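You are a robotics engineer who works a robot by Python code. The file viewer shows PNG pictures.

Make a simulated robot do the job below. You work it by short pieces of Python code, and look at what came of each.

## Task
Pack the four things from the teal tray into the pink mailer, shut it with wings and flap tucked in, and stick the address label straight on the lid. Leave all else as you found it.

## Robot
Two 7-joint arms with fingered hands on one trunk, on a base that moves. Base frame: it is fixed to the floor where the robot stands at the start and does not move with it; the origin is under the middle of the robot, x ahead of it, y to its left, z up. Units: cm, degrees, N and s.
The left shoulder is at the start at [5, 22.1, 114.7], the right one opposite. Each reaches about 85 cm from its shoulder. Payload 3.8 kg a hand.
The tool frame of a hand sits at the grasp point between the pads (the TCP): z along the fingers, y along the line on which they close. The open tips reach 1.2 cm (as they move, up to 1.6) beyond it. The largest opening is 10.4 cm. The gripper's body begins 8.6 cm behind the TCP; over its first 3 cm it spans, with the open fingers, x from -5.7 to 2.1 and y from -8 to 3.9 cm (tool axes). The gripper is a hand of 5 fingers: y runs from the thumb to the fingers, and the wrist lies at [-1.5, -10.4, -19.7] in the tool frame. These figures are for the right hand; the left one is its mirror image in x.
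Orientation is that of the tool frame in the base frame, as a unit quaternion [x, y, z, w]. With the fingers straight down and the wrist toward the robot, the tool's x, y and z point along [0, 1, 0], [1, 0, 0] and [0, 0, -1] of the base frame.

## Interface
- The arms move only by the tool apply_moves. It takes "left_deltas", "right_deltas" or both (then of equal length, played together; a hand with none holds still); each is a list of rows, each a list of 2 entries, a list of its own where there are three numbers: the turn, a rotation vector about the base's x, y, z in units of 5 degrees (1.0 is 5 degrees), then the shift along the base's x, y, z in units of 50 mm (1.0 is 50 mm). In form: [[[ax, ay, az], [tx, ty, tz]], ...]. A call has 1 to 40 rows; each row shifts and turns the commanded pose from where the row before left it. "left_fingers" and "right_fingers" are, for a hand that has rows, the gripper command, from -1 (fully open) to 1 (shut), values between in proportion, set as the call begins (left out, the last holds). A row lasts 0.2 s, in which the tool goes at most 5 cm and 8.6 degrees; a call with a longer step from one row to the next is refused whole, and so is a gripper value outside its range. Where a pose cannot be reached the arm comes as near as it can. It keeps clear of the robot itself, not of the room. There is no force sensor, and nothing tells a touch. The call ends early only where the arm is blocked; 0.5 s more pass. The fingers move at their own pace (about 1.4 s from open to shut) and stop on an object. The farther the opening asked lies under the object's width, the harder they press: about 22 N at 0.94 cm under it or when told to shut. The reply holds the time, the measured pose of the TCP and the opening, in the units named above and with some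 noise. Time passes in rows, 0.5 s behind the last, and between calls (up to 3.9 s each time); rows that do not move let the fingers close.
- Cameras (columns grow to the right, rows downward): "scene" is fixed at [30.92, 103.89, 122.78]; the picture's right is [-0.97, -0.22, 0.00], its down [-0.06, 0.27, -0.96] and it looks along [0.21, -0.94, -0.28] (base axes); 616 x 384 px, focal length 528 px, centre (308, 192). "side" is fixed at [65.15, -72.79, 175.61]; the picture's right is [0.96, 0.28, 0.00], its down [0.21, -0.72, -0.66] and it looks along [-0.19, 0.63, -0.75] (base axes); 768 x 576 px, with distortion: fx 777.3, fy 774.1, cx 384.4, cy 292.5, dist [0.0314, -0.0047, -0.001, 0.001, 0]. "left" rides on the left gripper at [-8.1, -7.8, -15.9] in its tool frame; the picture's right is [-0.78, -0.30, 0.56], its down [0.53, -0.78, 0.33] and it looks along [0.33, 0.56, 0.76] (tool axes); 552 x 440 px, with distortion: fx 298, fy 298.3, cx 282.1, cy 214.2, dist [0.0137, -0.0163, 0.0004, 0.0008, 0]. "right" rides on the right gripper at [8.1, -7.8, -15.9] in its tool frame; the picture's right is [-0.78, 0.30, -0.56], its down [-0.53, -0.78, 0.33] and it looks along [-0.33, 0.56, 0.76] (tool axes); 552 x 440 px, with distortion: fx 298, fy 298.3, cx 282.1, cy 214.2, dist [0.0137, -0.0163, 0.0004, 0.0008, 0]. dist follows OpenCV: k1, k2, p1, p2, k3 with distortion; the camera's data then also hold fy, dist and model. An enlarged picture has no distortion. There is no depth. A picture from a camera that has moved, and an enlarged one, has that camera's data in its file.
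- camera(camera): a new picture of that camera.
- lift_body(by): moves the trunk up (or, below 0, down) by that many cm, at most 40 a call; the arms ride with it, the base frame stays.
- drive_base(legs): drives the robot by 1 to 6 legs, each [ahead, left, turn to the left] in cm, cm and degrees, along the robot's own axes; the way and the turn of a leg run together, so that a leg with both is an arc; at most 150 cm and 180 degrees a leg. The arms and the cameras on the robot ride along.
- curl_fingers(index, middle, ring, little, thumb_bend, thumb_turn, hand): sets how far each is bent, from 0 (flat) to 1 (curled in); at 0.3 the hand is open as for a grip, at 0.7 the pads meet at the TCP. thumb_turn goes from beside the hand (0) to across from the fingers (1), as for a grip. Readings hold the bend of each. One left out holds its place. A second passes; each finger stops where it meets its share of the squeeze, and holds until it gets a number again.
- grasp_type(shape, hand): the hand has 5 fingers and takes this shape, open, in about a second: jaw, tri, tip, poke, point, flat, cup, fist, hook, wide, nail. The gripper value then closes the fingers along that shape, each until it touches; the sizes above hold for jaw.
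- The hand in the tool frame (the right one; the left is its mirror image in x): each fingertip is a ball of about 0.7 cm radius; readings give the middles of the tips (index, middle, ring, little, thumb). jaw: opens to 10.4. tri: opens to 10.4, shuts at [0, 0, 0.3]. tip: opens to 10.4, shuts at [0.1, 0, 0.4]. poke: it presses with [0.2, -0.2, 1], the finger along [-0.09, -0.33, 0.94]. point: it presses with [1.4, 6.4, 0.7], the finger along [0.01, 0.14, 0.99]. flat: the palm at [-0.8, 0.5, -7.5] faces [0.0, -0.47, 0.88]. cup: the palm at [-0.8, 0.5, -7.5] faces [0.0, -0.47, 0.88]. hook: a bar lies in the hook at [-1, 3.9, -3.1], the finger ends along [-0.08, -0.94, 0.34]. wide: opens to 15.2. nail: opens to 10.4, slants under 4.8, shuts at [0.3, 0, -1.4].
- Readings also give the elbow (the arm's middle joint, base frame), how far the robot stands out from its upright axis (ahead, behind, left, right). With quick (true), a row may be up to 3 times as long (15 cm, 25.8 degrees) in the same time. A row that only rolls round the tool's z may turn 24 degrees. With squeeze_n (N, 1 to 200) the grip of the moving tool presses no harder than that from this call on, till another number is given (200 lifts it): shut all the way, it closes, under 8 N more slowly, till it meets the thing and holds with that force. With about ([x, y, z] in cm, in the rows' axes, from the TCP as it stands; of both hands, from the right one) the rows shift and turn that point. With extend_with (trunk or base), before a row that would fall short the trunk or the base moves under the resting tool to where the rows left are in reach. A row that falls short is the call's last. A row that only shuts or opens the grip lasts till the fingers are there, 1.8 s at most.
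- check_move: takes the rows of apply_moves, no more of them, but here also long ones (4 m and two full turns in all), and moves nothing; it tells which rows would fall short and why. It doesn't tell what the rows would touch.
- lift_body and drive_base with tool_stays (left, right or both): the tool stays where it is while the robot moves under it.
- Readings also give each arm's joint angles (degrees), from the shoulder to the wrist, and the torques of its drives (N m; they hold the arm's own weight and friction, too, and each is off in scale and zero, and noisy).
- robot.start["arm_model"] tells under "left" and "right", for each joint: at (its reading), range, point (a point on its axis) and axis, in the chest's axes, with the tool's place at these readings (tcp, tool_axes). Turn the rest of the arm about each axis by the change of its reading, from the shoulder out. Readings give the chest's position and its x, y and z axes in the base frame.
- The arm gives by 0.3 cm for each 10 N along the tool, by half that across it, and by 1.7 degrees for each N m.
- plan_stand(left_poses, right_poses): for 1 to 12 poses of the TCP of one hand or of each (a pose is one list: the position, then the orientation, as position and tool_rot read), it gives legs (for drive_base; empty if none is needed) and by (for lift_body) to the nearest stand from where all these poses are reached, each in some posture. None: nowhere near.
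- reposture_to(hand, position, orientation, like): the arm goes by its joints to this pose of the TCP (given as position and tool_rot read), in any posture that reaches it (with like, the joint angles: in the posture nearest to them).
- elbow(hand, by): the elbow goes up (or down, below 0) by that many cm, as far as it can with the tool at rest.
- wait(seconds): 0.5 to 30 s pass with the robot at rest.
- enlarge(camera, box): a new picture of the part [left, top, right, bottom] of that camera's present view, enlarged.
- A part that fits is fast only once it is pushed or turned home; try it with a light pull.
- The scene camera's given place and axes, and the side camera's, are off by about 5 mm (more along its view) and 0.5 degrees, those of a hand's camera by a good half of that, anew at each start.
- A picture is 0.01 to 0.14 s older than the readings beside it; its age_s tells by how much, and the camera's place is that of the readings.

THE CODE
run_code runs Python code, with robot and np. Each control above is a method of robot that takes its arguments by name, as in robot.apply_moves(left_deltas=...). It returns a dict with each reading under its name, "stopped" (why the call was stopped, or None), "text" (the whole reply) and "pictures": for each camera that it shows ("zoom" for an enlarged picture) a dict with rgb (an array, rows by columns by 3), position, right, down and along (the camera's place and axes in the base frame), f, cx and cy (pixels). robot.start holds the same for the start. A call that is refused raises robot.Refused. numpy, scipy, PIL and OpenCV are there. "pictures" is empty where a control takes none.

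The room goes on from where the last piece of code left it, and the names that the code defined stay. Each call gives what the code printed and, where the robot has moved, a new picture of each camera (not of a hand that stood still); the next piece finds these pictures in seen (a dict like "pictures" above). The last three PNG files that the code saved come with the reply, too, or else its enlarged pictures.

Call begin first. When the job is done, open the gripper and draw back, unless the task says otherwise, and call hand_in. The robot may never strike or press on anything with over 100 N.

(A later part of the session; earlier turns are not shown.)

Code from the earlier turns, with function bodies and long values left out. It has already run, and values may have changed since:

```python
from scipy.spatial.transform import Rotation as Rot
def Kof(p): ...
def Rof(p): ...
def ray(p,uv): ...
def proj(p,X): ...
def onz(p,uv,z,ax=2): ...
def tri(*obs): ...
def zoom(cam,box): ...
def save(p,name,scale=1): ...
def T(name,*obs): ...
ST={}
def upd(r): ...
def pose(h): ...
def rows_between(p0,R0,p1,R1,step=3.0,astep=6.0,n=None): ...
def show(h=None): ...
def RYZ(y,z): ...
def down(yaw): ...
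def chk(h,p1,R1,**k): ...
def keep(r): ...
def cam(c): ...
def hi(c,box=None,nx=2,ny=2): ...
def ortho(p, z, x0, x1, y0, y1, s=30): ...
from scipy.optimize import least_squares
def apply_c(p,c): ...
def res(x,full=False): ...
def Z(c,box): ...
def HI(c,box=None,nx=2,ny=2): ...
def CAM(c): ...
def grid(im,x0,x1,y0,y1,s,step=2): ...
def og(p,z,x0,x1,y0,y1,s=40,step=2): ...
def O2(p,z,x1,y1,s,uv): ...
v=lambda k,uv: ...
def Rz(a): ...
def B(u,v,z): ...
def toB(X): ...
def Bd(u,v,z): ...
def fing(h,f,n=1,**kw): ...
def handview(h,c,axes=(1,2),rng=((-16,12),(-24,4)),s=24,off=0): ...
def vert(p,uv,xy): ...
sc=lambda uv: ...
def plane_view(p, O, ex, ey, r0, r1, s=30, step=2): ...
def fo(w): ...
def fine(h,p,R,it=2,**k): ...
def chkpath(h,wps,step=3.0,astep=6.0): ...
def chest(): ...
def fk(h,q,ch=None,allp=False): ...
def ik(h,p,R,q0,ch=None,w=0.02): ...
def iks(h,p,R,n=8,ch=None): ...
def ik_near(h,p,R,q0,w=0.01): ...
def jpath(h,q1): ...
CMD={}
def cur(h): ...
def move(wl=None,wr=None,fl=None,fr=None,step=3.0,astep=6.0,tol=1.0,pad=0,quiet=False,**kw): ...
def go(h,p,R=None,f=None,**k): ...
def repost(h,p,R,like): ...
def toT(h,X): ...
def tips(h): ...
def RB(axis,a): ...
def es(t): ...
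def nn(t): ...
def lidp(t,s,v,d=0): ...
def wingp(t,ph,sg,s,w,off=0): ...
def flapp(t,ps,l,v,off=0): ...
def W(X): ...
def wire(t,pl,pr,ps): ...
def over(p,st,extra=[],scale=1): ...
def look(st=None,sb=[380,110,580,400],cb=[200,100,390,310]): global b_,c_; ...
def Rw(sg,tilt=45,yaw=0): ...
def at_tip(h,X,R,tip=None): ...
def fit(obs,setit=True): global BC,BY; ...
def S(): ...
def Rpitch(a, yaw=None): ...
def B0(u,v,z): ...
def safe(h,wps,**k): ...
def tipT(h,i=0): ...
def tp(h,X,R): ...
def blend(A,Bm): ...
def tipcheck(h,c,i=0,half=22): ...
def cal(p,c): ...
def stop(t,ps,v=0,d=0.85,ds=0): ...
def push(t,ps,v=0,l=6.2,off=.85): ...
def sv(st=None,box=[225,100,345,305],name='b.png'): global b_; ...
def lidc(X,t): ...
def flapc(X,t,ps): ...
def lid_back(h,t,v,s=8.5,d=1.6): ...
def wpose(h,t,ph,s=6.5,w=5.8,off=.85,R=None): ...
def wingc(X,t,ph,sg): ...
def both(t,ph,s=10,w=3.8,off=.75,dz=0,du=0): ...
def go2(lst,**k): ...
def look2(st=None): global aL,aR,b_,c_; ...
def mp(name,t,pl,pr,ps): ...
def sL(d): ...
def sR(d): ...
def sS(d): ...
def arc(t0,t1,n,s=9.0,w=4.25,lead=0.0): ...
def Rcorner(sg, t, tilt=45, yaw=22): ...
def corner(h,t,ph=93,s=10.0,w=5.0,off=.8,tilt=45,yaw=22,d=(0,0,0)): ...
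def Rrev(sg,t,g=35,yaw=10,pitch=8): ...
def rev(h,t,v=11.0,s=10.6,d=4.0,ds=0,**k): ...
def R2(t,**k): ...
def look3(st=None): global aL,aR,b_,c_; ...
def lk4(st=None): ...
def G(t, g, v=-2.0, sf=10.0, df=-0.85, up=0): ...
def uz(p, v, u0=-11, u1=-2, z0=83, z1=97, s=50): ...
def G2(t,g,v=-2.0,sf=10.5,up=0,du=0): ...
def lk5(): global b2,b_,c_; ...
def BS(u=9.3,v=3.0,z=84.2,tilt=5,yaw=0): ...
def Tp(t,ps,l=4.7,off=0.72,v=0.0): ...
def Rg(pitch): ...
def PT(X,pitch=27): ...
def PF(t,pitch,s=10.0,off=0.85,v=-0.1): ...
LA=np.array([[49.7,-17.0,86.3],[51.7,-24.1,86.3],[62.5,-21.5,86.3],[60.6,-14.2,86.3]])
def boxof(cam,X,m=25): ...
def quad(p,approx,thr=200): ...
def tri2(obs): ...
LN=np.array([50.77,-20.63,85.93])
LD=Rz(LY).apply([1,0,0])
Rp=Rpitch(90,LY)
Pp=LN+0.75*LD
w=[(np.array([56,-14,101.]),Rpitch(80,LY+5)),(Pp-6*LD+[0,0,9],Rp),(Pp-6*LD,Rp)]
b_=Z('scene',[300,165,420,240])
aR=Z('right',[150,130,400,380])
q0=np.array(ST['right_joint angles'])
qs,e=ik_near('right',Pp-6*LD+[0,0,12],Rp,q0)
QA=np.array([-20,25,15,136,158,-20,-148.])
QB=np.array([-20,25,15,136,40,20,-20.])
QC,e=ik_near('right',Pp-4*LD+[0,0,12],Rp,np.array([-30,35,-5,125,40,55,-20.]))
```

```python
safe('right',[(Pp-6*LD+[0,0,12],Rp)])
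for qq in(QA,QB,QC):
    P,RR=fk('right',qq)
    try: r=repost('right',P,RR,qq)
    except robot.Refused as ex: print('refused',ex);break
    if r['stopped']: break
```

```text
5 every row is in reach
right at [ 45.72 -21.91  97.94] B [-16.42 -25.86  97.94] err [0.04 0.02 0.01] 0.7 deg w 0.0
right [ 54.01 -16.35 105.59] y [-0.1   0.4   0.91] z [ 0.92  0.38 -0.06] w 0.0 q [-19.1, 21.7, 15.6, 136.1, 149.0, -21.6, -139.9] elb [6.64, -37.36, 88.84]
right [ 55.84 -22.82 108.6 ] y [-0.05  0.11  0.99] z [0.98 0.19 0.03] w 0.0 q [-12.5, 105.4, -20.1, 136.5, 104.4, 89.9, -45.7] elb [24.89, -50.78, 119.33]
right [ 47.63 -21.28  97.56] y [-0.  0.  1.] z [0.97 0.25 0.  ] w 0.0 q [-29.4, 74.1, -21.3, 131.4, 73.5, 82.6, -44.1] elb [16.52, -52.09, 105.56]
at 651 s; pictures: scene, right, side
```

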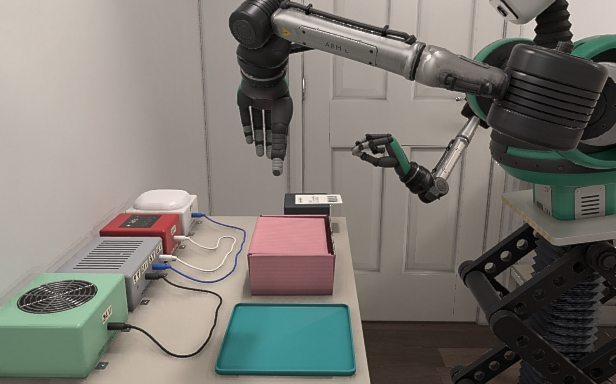

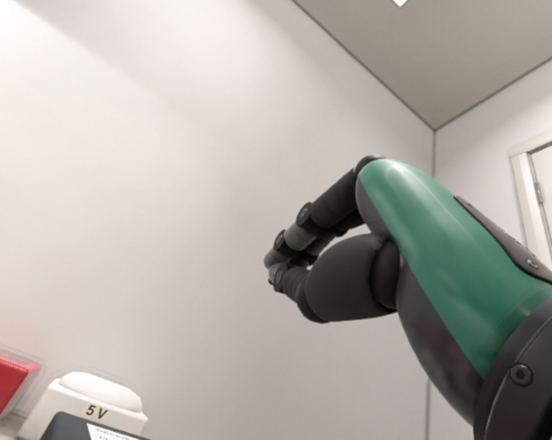

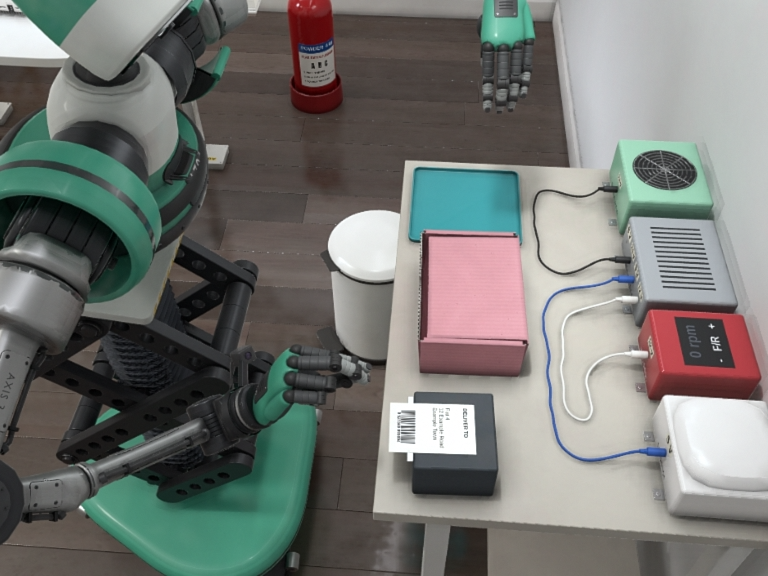

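```python
r=upd(robot.elbow(hand='right',by=-9));CMD.clear();show('right')
chkpath('right',[(Pp-3*LD,Rp),(Pp,Rp),(Pp-2*LD+[0,0,7],Rp),(B(-4,0,94),Rpitch(80)),(B(-4,0,89),Rpitch(73))])
safe('right',[(Pp-5*LD+[0,0,2],Rp),(Pp-3*LD,Rp)],fr=fo(2.6),step=2)
show('right');print(ST['right_fingertips'])
b_=Z('scene',[300,170,400,232]);save(b_,'b.png',1.5)
aR=Z('right',[150,180,350,380]);save(over(aR,S(),extra=list(LA-[0,0,.37])+[LN]+list(tips('right')[[0,1,4]])),'a.png',1.5)
```

```text
right [ 47.58 -21.38  97.62] y [0. 0. 1.] z [0.97 0.24 0.  ] w 0.0 q [-40.7, 35.9, 1.9, 131.6, 44.5, 52.1, -24.8] elb [2.21, -44.25, 96.66]
21 every row is in reach
5 every row is in reach
right at [ 48.76 -21.09  85.98] B [-13.28 -25.74  85.98] err [0.17 0.1  0.05] 0.3 deg w 2.51
right [ 48.76 -21.09  85.98] y [-0. -0.  1.] z [0.97 0.25 0.  ] w 2.51 q [-27.0, 32.6, -11.1, 106.2, 35.7, 65.0, -17.0] elb [5.23, -41.5, 92.18]
[[0.91, 2.0, 0.33], [-0.79, 1.96, 0.45], [-2.48, -0.74, -5.55], [-3.69, -0.82, -6.17], [0.02, -2.13, 0.29]]
at 659 s; pictures: scene, right, side, b.png, a.png
```

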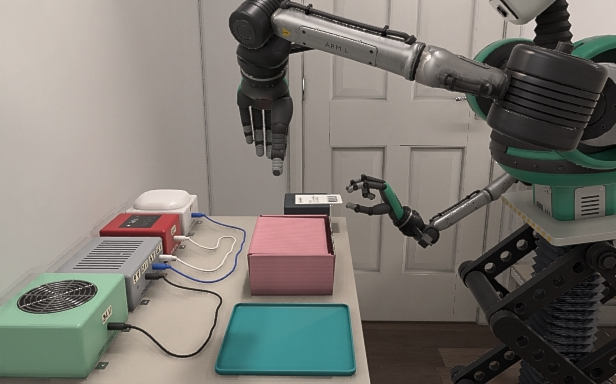

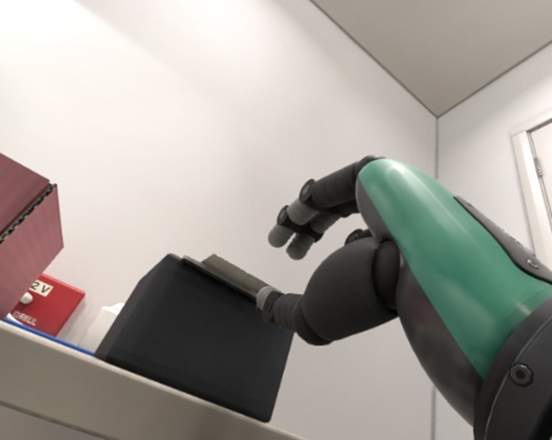

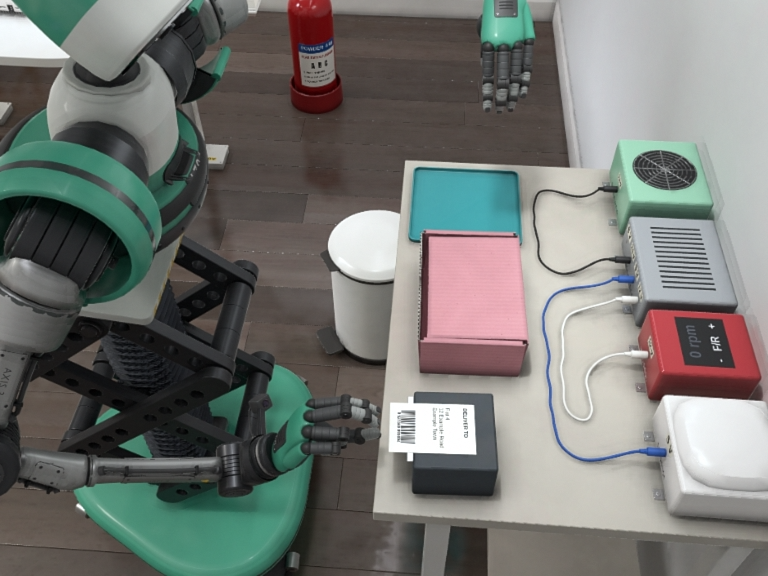

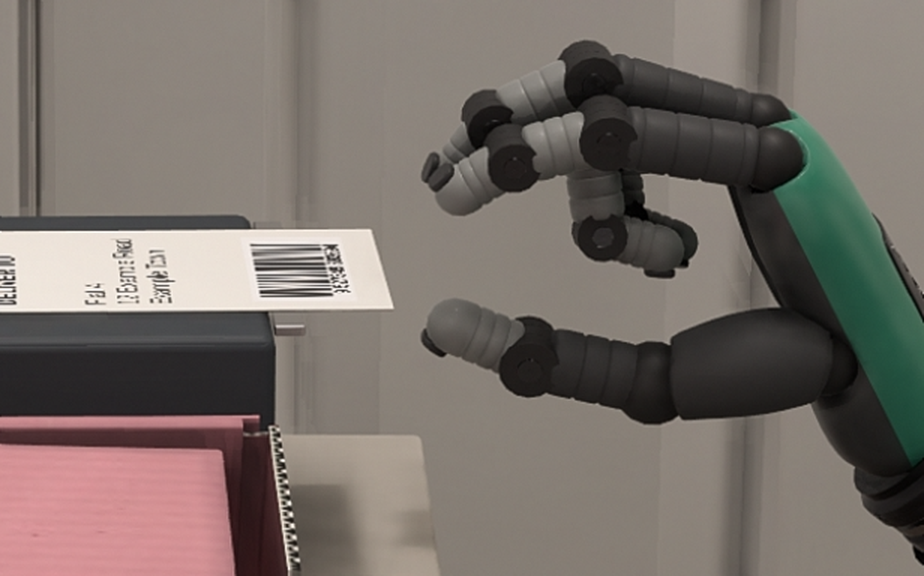

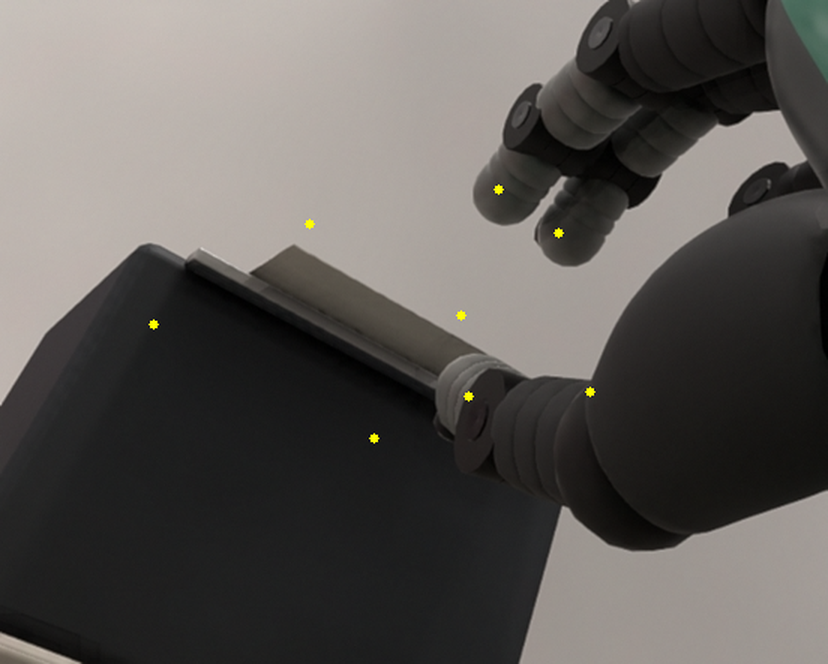

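```python
p0,R0=cur('right')
move(wr=[(p0+[0,0,-0.32],R0),(p0+[0,0,-0.32]+3.15*LD,R0)],step=0.8)
show('right');print(ST['right_fingertips'])
b_=Z('scene',[290,170,390,232]);save(b_,'b.png',1.5)
c_=Z('side',[340,380,490,490]);save(c_,'c.png')
aR=Z('right',[150,150,350,350]);save(aR,'a.png',1.5)
```

```text
right at [ 51.65 -20.46  85.64] B [-10.32 -25.77  85.64] err [ 0.01 -0.05  0.03] 0.3 deg w 2.51
right [ 51.65 -20.46  85.64] y [-0. -0.  1.] z [0.97 0.25 0.  ] w 2.51 q [-20.9, 31.4, -12.3, 102.5, 35.7, 62.5, -16.2] elb [7.57, -40.51, 91.09]
[[0.91, 2.0, 0.33], [-0.79, 1.96, 0.45], [-2.48, -0.74, -5.55], [-3.69, -0.82, -6.17], [0.02, -2.13, 0.29]]
at 665 s; pictures: scene, right, side, b.png, c.png, a.png
```

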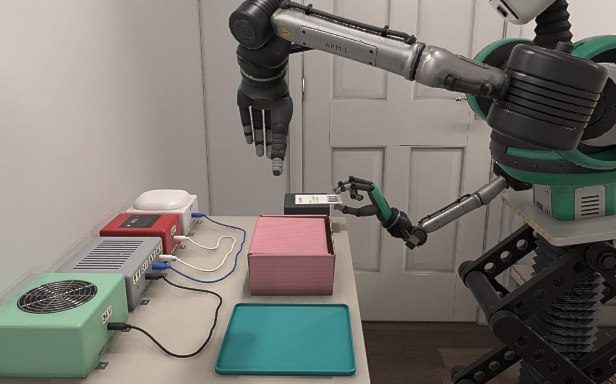

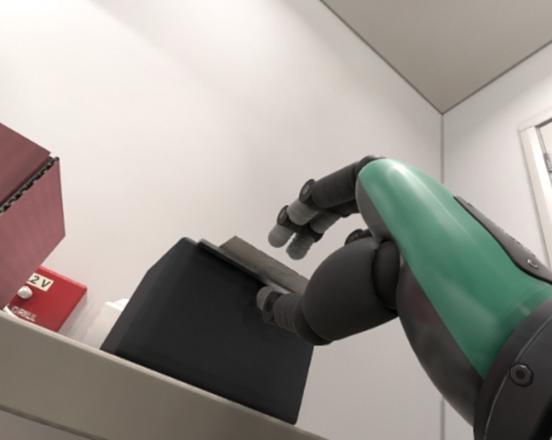

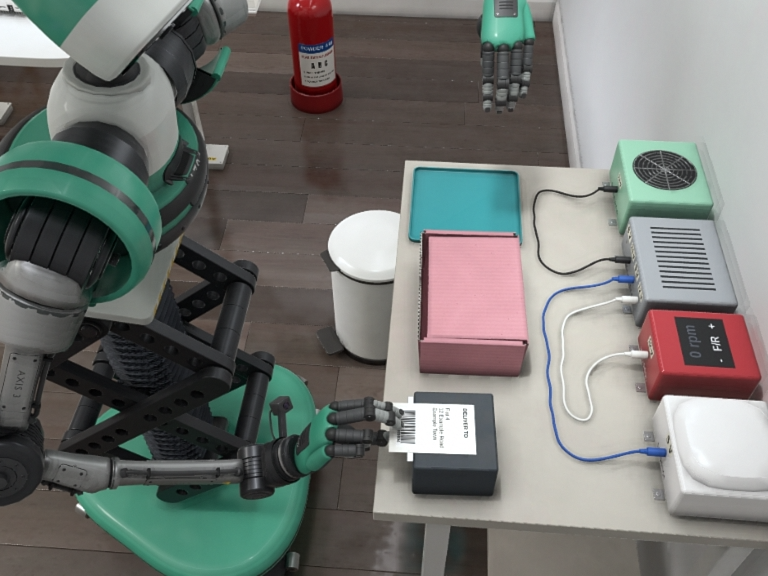

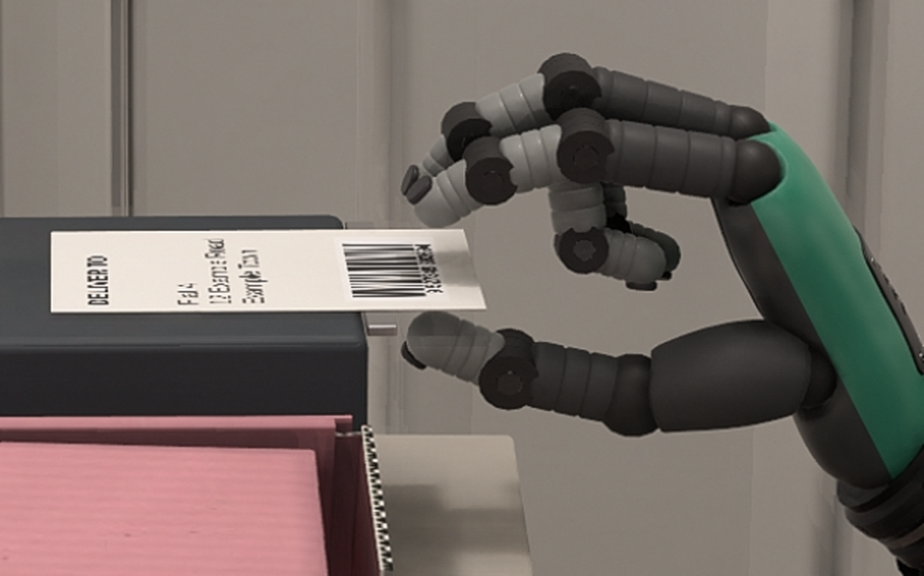

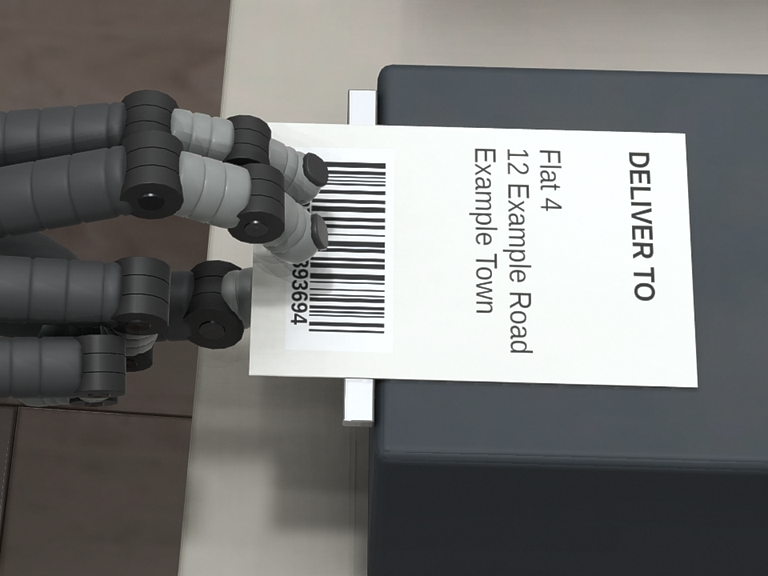

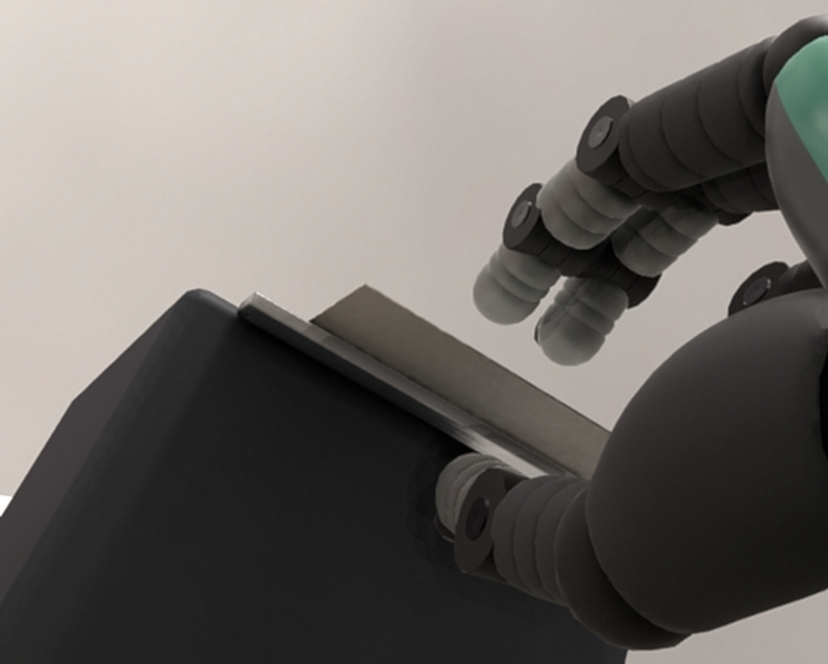

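```python
fing('right',1,n=8,squeeze_n=7)
show('right');print(ST['right_fingertips'])
def lk6(sb=[290,170,390,232],cb=[340,380,490,490]):
    global b_,c_,aR
    b_=Z('scene',sb);save(b_,'b.png',1.5)
    c_=Z('side',cb);save(c_,'c.png')
    aR=Z('right',[130,150,370,390]);save(aR,'a.png',1.2)
lk6()
```

```text
right [ 51.62 -20.48  85.67] y [-0.  0.  1.] z [0.97 0.25 0.  ] w 0.0 q [-21.0, 31.4, -12.3, 102.6, 35.7, 62.4, -16.2] elb [7.31, -40.52, 90.51]
[[0.8, 0.69, 0.42], [-0.9, 0.63, 0.41], [-2.45, -0.57, -6.4], [-3.52, -0.72, -7.0], [-0.02, -0.48, 0.29]]
at 673 s; pictures: scene, right, side, b.png, c.png, a.png
```

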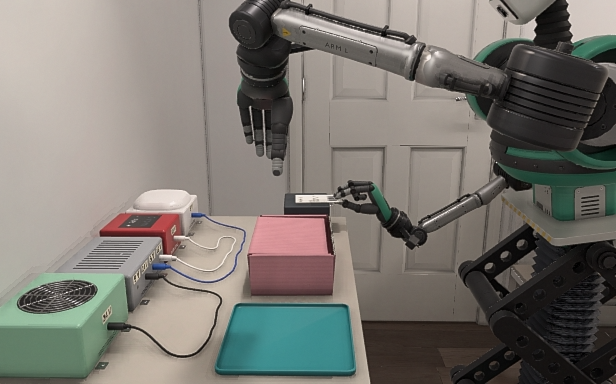

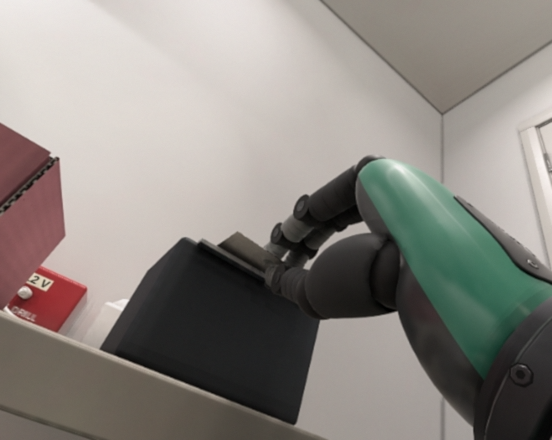

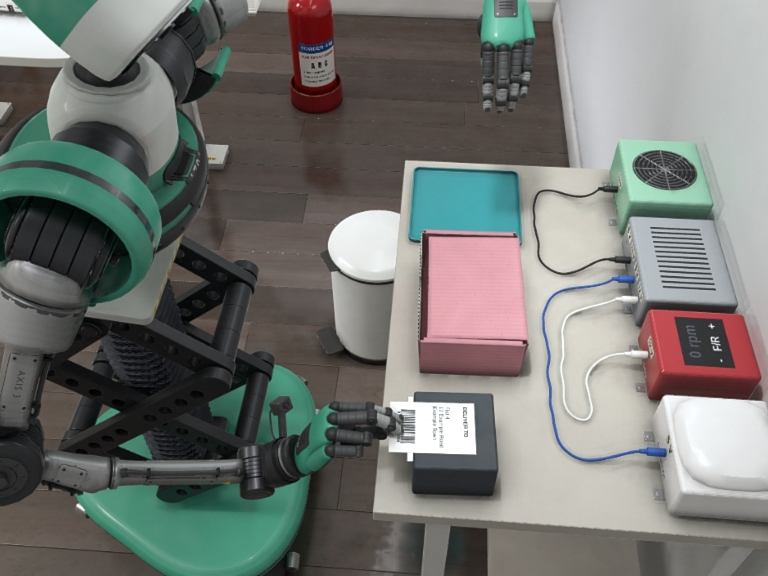

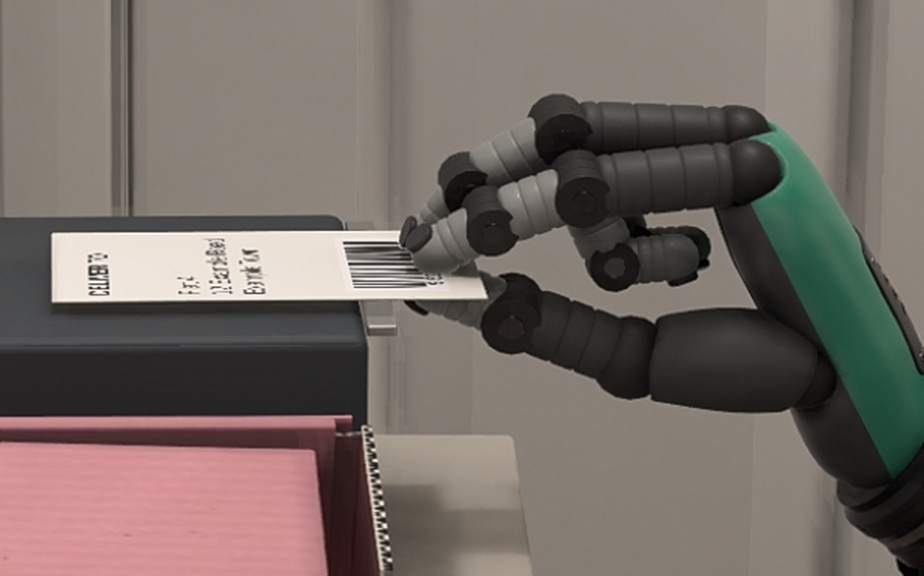

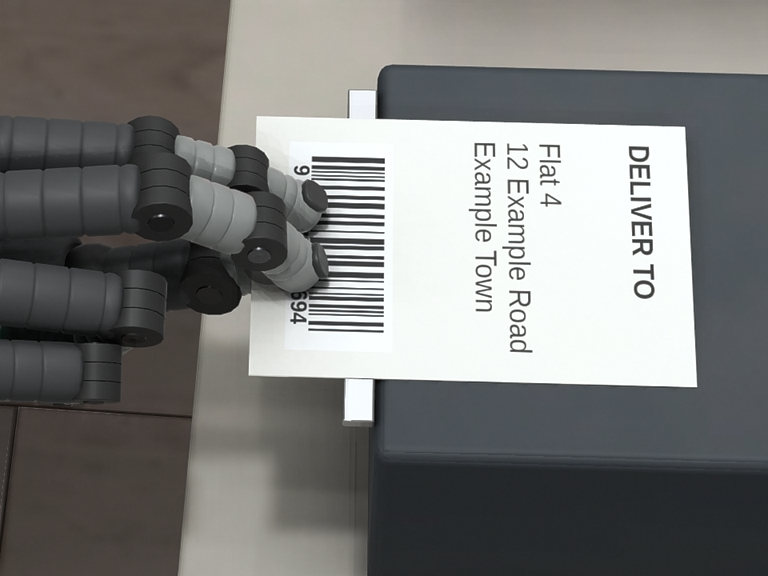

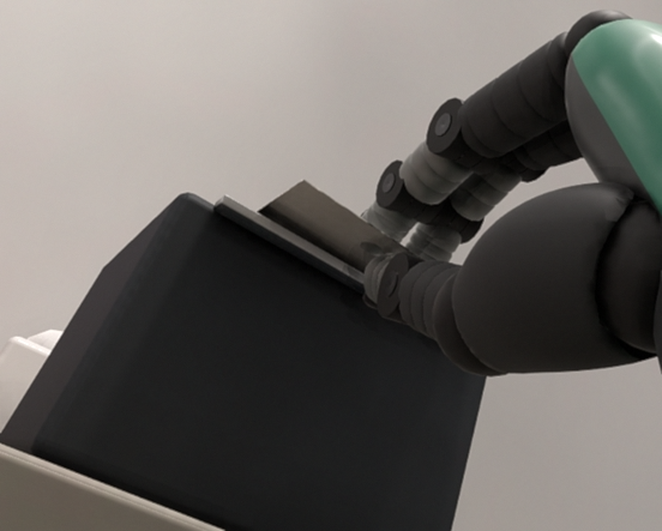

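```python
p0,R0=cur('right')
move(wr=[(p0+[0,0,1.0],R0),(p0+[0,0,3.0]-0.5*LD,R0)],step=0.35)
show('right');print(ST['right_fingertips'])
lk6(sb=[280,160,380,222])
```

```text
right at [ 51.24 -20.53  88.65] B [-10.73 -25.74  88.65] err [0.08 0.   0.04] 0.1 deg w 0.0
right [ 51.24 -20.53  88.65] y [-0.  0.  1.] z [0.97 0.25 0.  ] w 0.0 q [-24.7, 33.2, -9.6, 110.0, 38.3, 59.1, -18.7] elb [5.9, -41.88, 91.88]
[[0.8, 0.69, 0.42], [-0.82, 0.44, 0.41], [-2.47, -0.58, -6.45], [-3.66, -0.58, -7.1], [-0.02, -0.48, 0.29]]
at 679 s; pictures: scene, right, side, b.png, c.png, a.png
```

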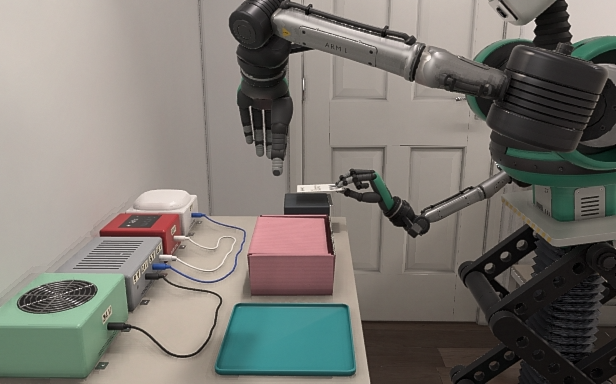

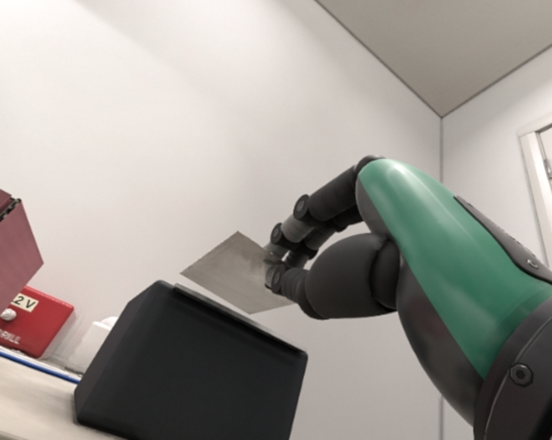

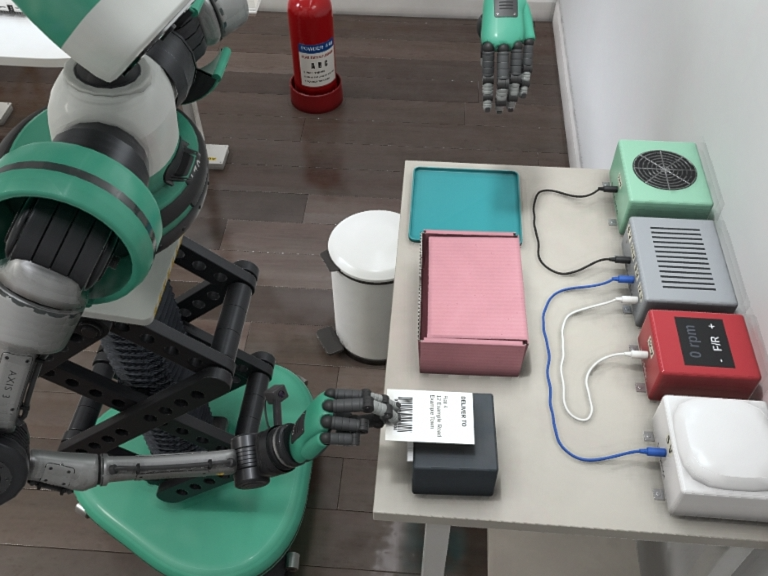

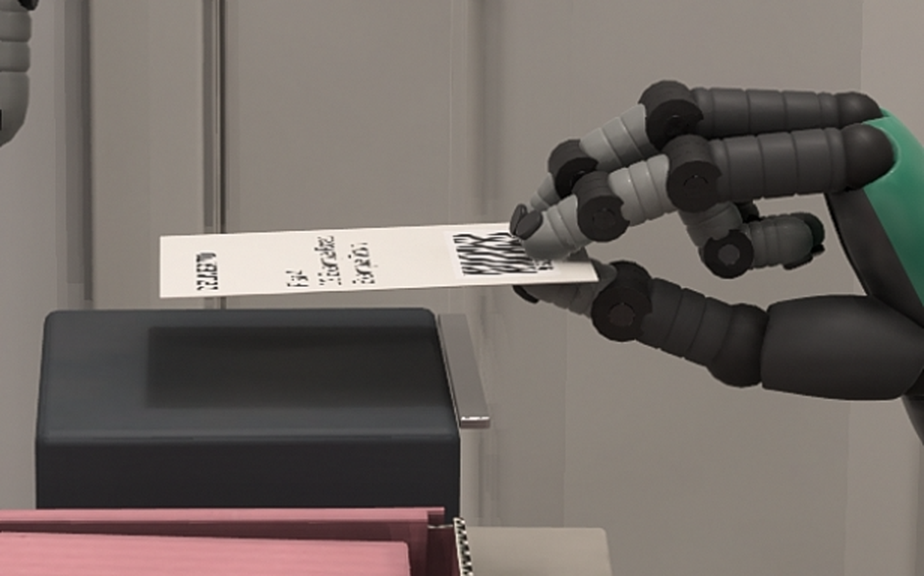

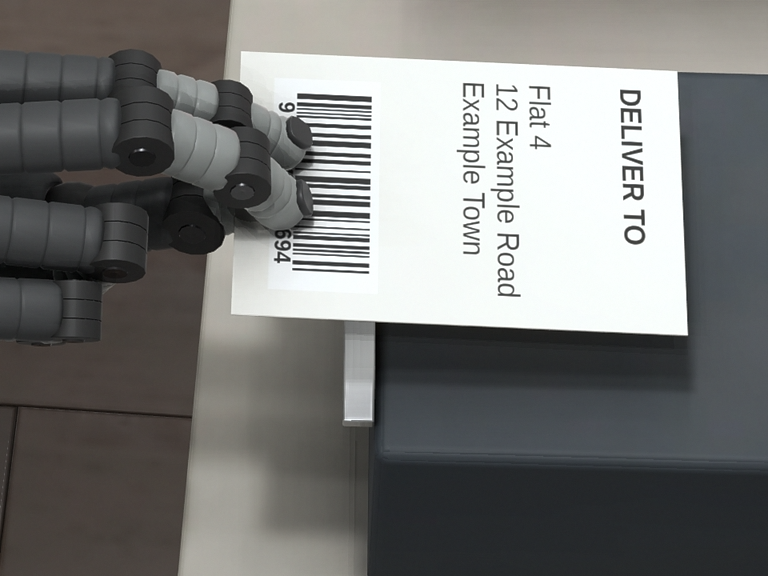

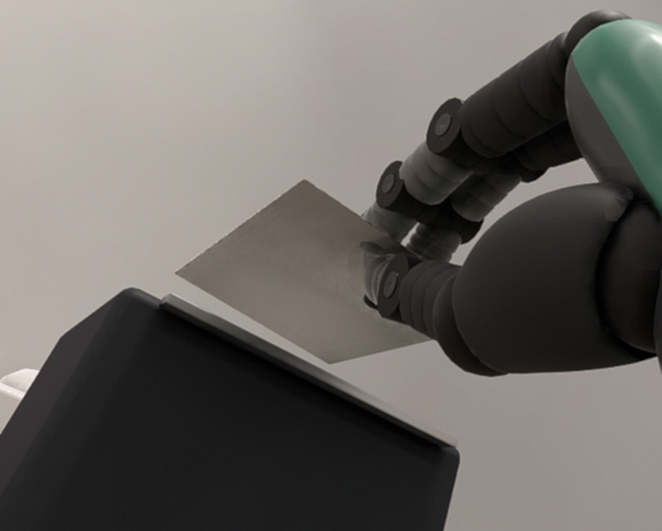

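```python
cS=Z('side',[405,215,545,385]);bS=Z('scene',[240,205,340,267])
save(cS,'a.png',1.6);save(bS,'b.png',2)
print(cS['rgb'].shape,bS['rgb'].shape)
```

```text
(576, 768, 3) (384, 616, 3)
at 682 s; pictures: a.png, b.png
```

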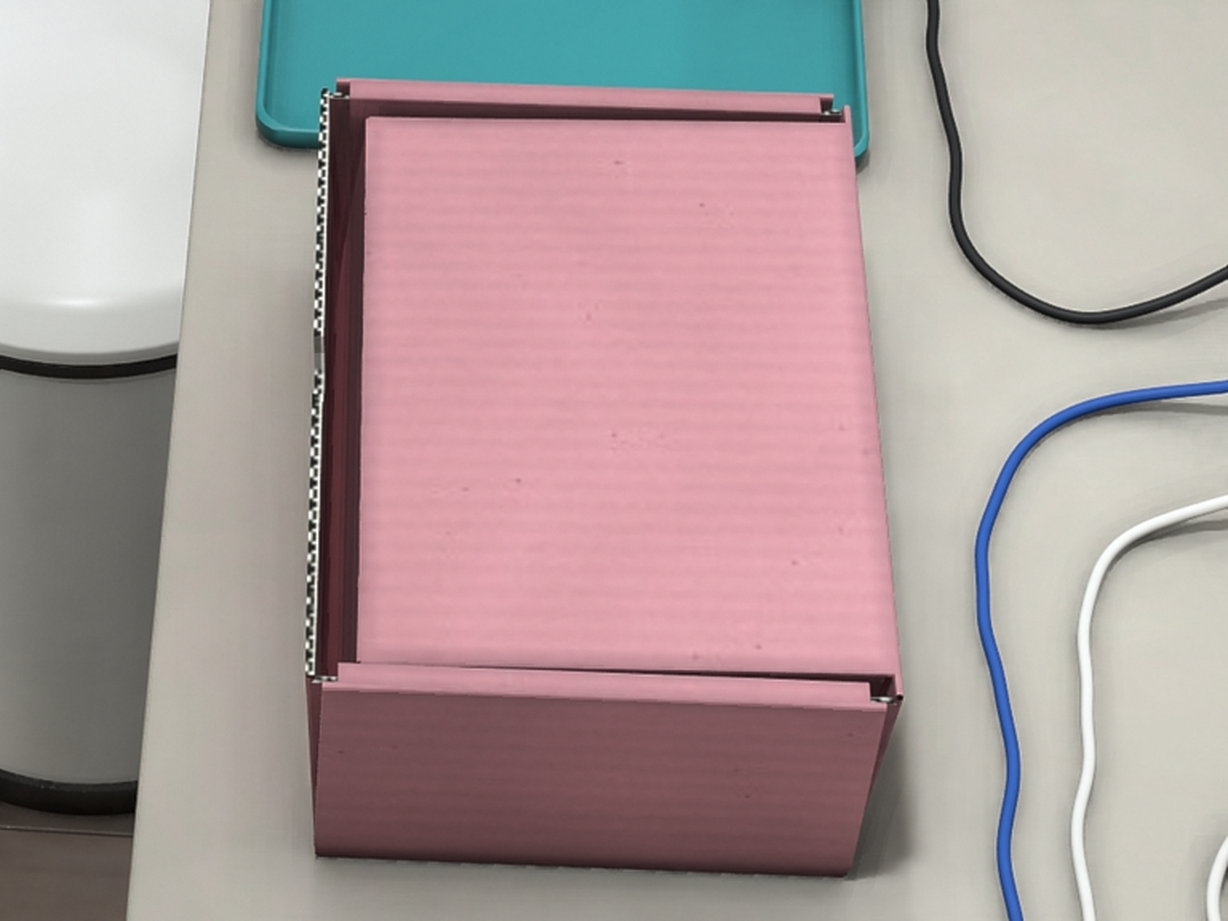

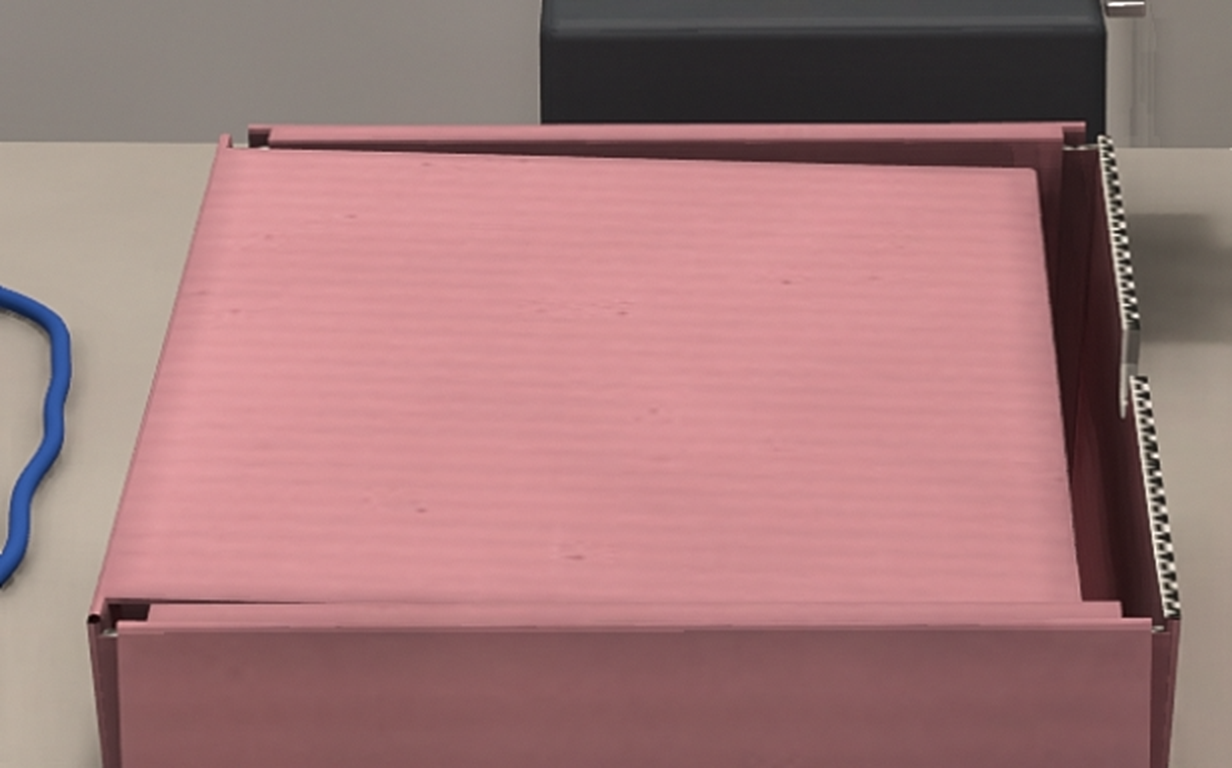

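```python
sp=dict(FL=(366,118),BL=(849,123),BR=(898,674),FR=(357,662));sc=dict(FL=(1083,618),BL=(98,598),BR=(220,148),FR=(1035,169))
LC={}
for k in sp:
    X,e=tri((cS,np.array(sp[k])/1.6),(bS,np.array(sc[k])/2));LC[k]=X;print(k,toB(X),e, toB(onz(cS,np.array(sp[k])/1.6,85.55 if k[0]=='F' else 85.9)))
ang=lambda a,b:np.degrees(np.arctan2(*(b-a)[1::-1]))
print(ang(LC['FL'],LC['BL']),ang(LC['FR'],LC['BR']),ang(LC['FR'],LC['FL'])-90,ang(LC['BR'],LC['BL'])-90)
p0,R0=cur('right')
safe('right',[(p0+[0,0,4],R0),(B(-3.6,-10,94),Rpitch(85,13.5)),(B(-3.6,0,93),Rpitch(78,13.5))],step=1.5,astep=3)
show('right');print(ST['right_fingertips'])
c_=Z('side',[385,205,545,375]);b_=Z('scene',[240,175,360,250]);save(c_,'a.png',1.3);save(b_,'b.png',1.8)
```

```text
FL [-6.43 10.62 85.58] [0.01 0.01] [-6.41 10.65 85.55]
BL [ 8.09 10.78 85.97] [0.01 0.01] [ 8.12 10.86 85.9 ]
BR [  8.19 -10.07  85.91] [0.02 0.02] [  8.22 -10.05  85.9 ]
FR [ -6.33 -10.11  85.5 ] [0.03 0.03] [ -6.3  -10.15  85.55]
13.483528545696922 13.009777359883701 13.11273049469115 13.115440530102404
12 every row is in reach
right at [52.46  6.17 92.98] B [-3.61  0.02 92.98] err [-0.01  0.02 -0.02] 0.4 deg w 0.0
right [52.46  6.17 92.98] y [0.21 0.05 0.98] z [ 0.95  0.23 -0.21] w 0.0 q [1.6, 10.6, -43.1, 110.8, 65.7, 43.6, -75.4] elb [13.56, -27.7, 85.18]
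[[0.83, 0.62, 0.37], [-0.82, 0.44, 0.41], [-2.47, -0.41, -6.5], [-3.66, -0.58, -7.1], [0.0, -0.6, 0.29]]
at 690 s; pictures: scene, right, side, a.png, b.png
```

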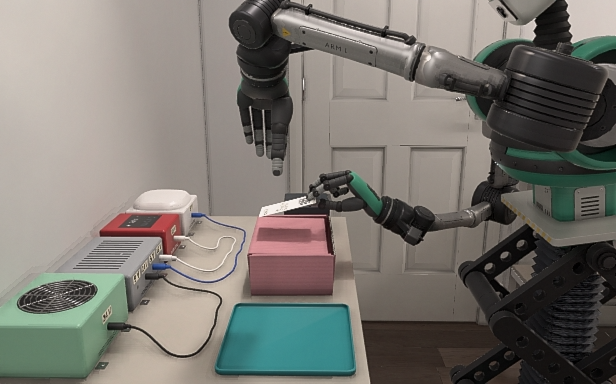

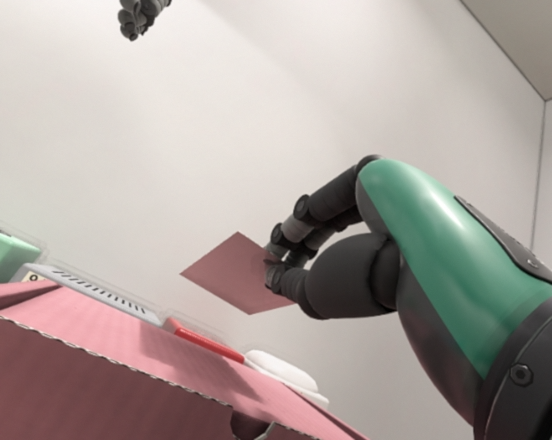

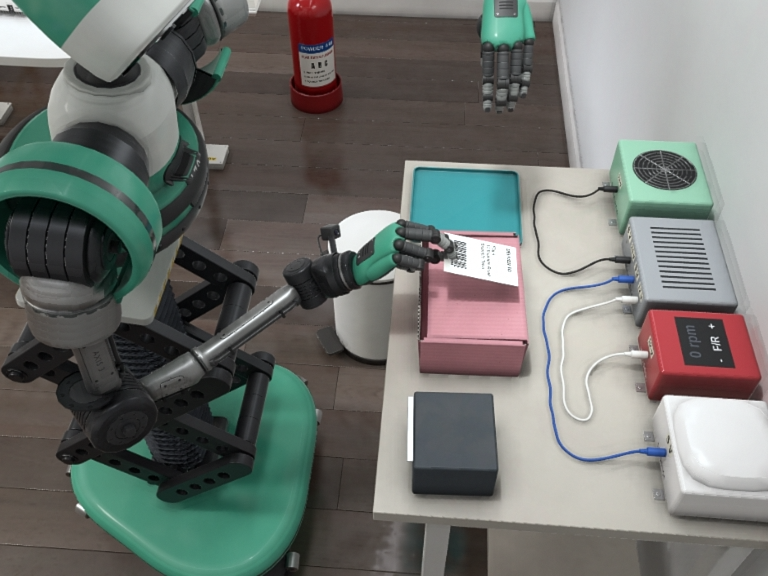

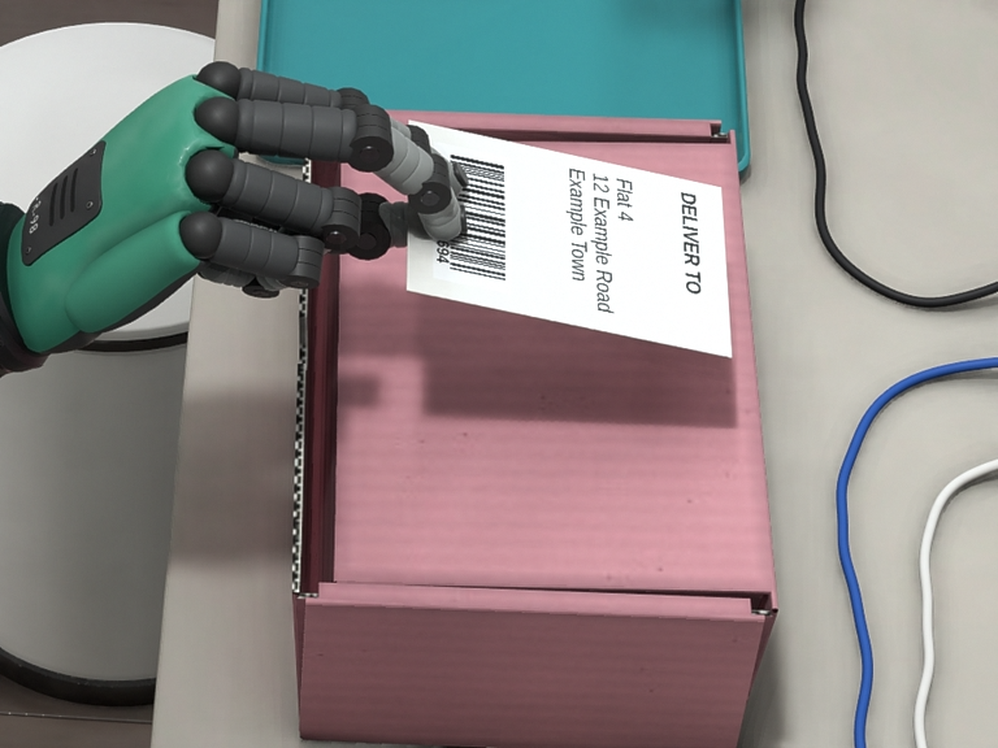

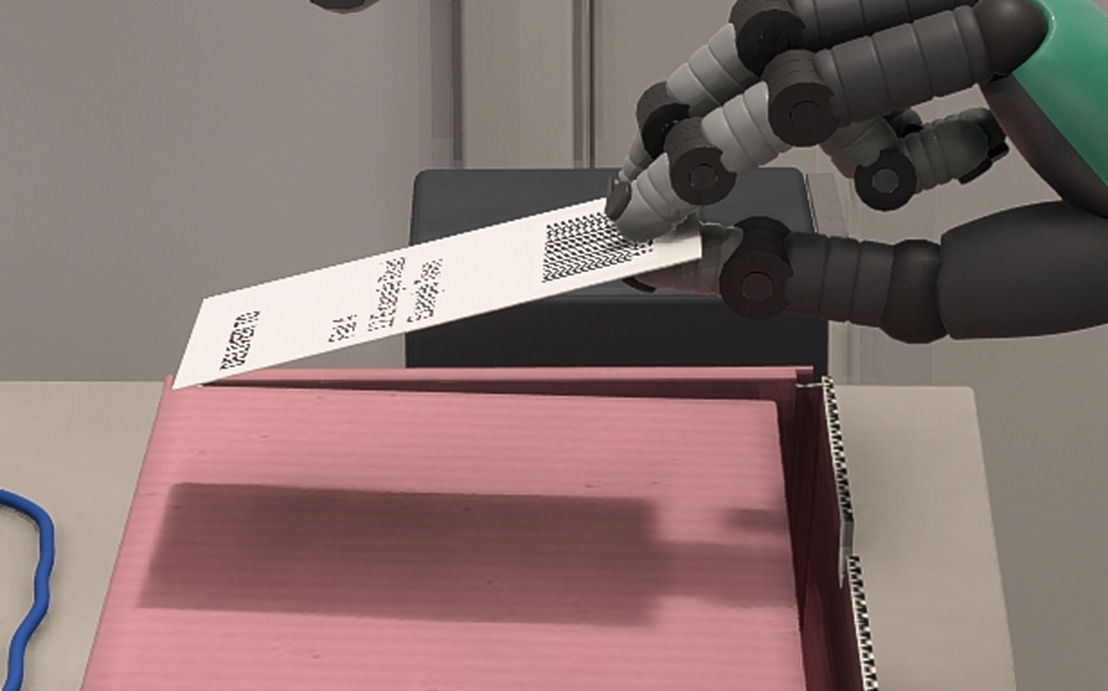

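```python
LM=dict(NL=(0,3.75,0),FL=(11.25,3.75,0),FR=(11.25,-3.75,0),NR=(0,-3.75,0))
def fitlab(obs,x0=None):
    if x0 is None: x0=np.r_[B(-4,0,93),13,14,0]
    def f(x):
        R=Rot.from_euler('ZYX',x[3:],degrees=True);r=[]
        for p,d,s in obs:
            for k,uv in d.items():
                X=x[:3]+R.apply(LM[k]);o,v=ray(p,np.array(uv)/s);r+=list((X-o)-v*((X-o)@v))
        return np.array(r)
    s=least_squares(f,x0);x=s.x;R=Rot.from_euler('ZYX',x[3:],degrees=True)
    print('near mid',toB(x[:3]),'yaw,pitch,roll',x[3:],'res',np.linalg.norm(s.fun.reshape(-1,3),axis=1))
    for k in LM: print(k,toB(x[:3]+R.apply(LM[k])),end=' ')
    print();return x[:3],R
LP,LR=fitlab([(c_,dict(NL=(409,120),FL=(721,187),FR=(732,357),NR=(407,291)),1.3),(b_,dict(FL=(173,389),FR=(204,298),NL=(701,257)),1.8)])
p,R=pose('right');print(R.inv().apply(LP-p),(R.inv()*LR).as_matrix())
print(toB(tri((c_,np.array([372,225])/1.3),(b_,np.array([756,283])/1.8))[0]))
```

```text
near mid [-4.28  0.07 93.17] yaw,pitch,roll [13.64 14.29  3.45] res [0.05 0.05 0.06 0.04 0.03 0.   0.05]
NL [-4.28  3.82 93.39] FL [ 6.63  3.97 90.61] FR [ 6.62 -3.52 90.18] NR [-4.28 -3.67 92.95] 
[ 0.07  0.04 -0.7 ] [[-0.    1.   -0.06]
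 [-0.04  0.06  1.  ]
 [ 1.    0.01  0.04]]
[-5.51  0.39 91.76]
at 690 s; pictures: none, as the robot has not moved
```

```python
pc,Rc=cur('right')
LH=(Rc.inv().apply(LP-pc),Rc.inv()*LR)
def place(far,pitch,yaw=13.15,roll=0):
    R=Rot.from_euler('ZYX',[yaw,pitch,roll],degrees=True);N=np.array(far)-R.apply([11.25,0,0])
    Rh=R*LH[1].inv();return (N-Rh.apply(LH[0]),Rh)
w=[place(B(6.6,0.3,89),18.5),place(B(6.6,0.3,86.45),18.5)]
safe('right',w,step=0.7,astep=2)
show('right')
def lk7():
    global c_,b_
    c_=Z('side',[400,225,540,365]);b_=Z('scene',[245,190,355,258]);save(c_,'a.png',1.3);save(b_,'b.png',1.8)
lk7()
```

```text
2 every row is in reach
right at [52.71  6.25 89.82] B [-3.35  0.04 89.82] err [ 0.08 -0.11  0.02] 0.4 deg w 0.0
right [52.71  6.25 89.82] y [0.25 0.12 0.96] z [ 0.94  0.22 -0.27] w 0.0 q [2.8, 12.8, -44.9, 108.5, 70.3, 44.3, -79.0] elb [14.21, -28.77, 84.91]
at 696 s; pictures: scene, right, side, a.png, b.png
```

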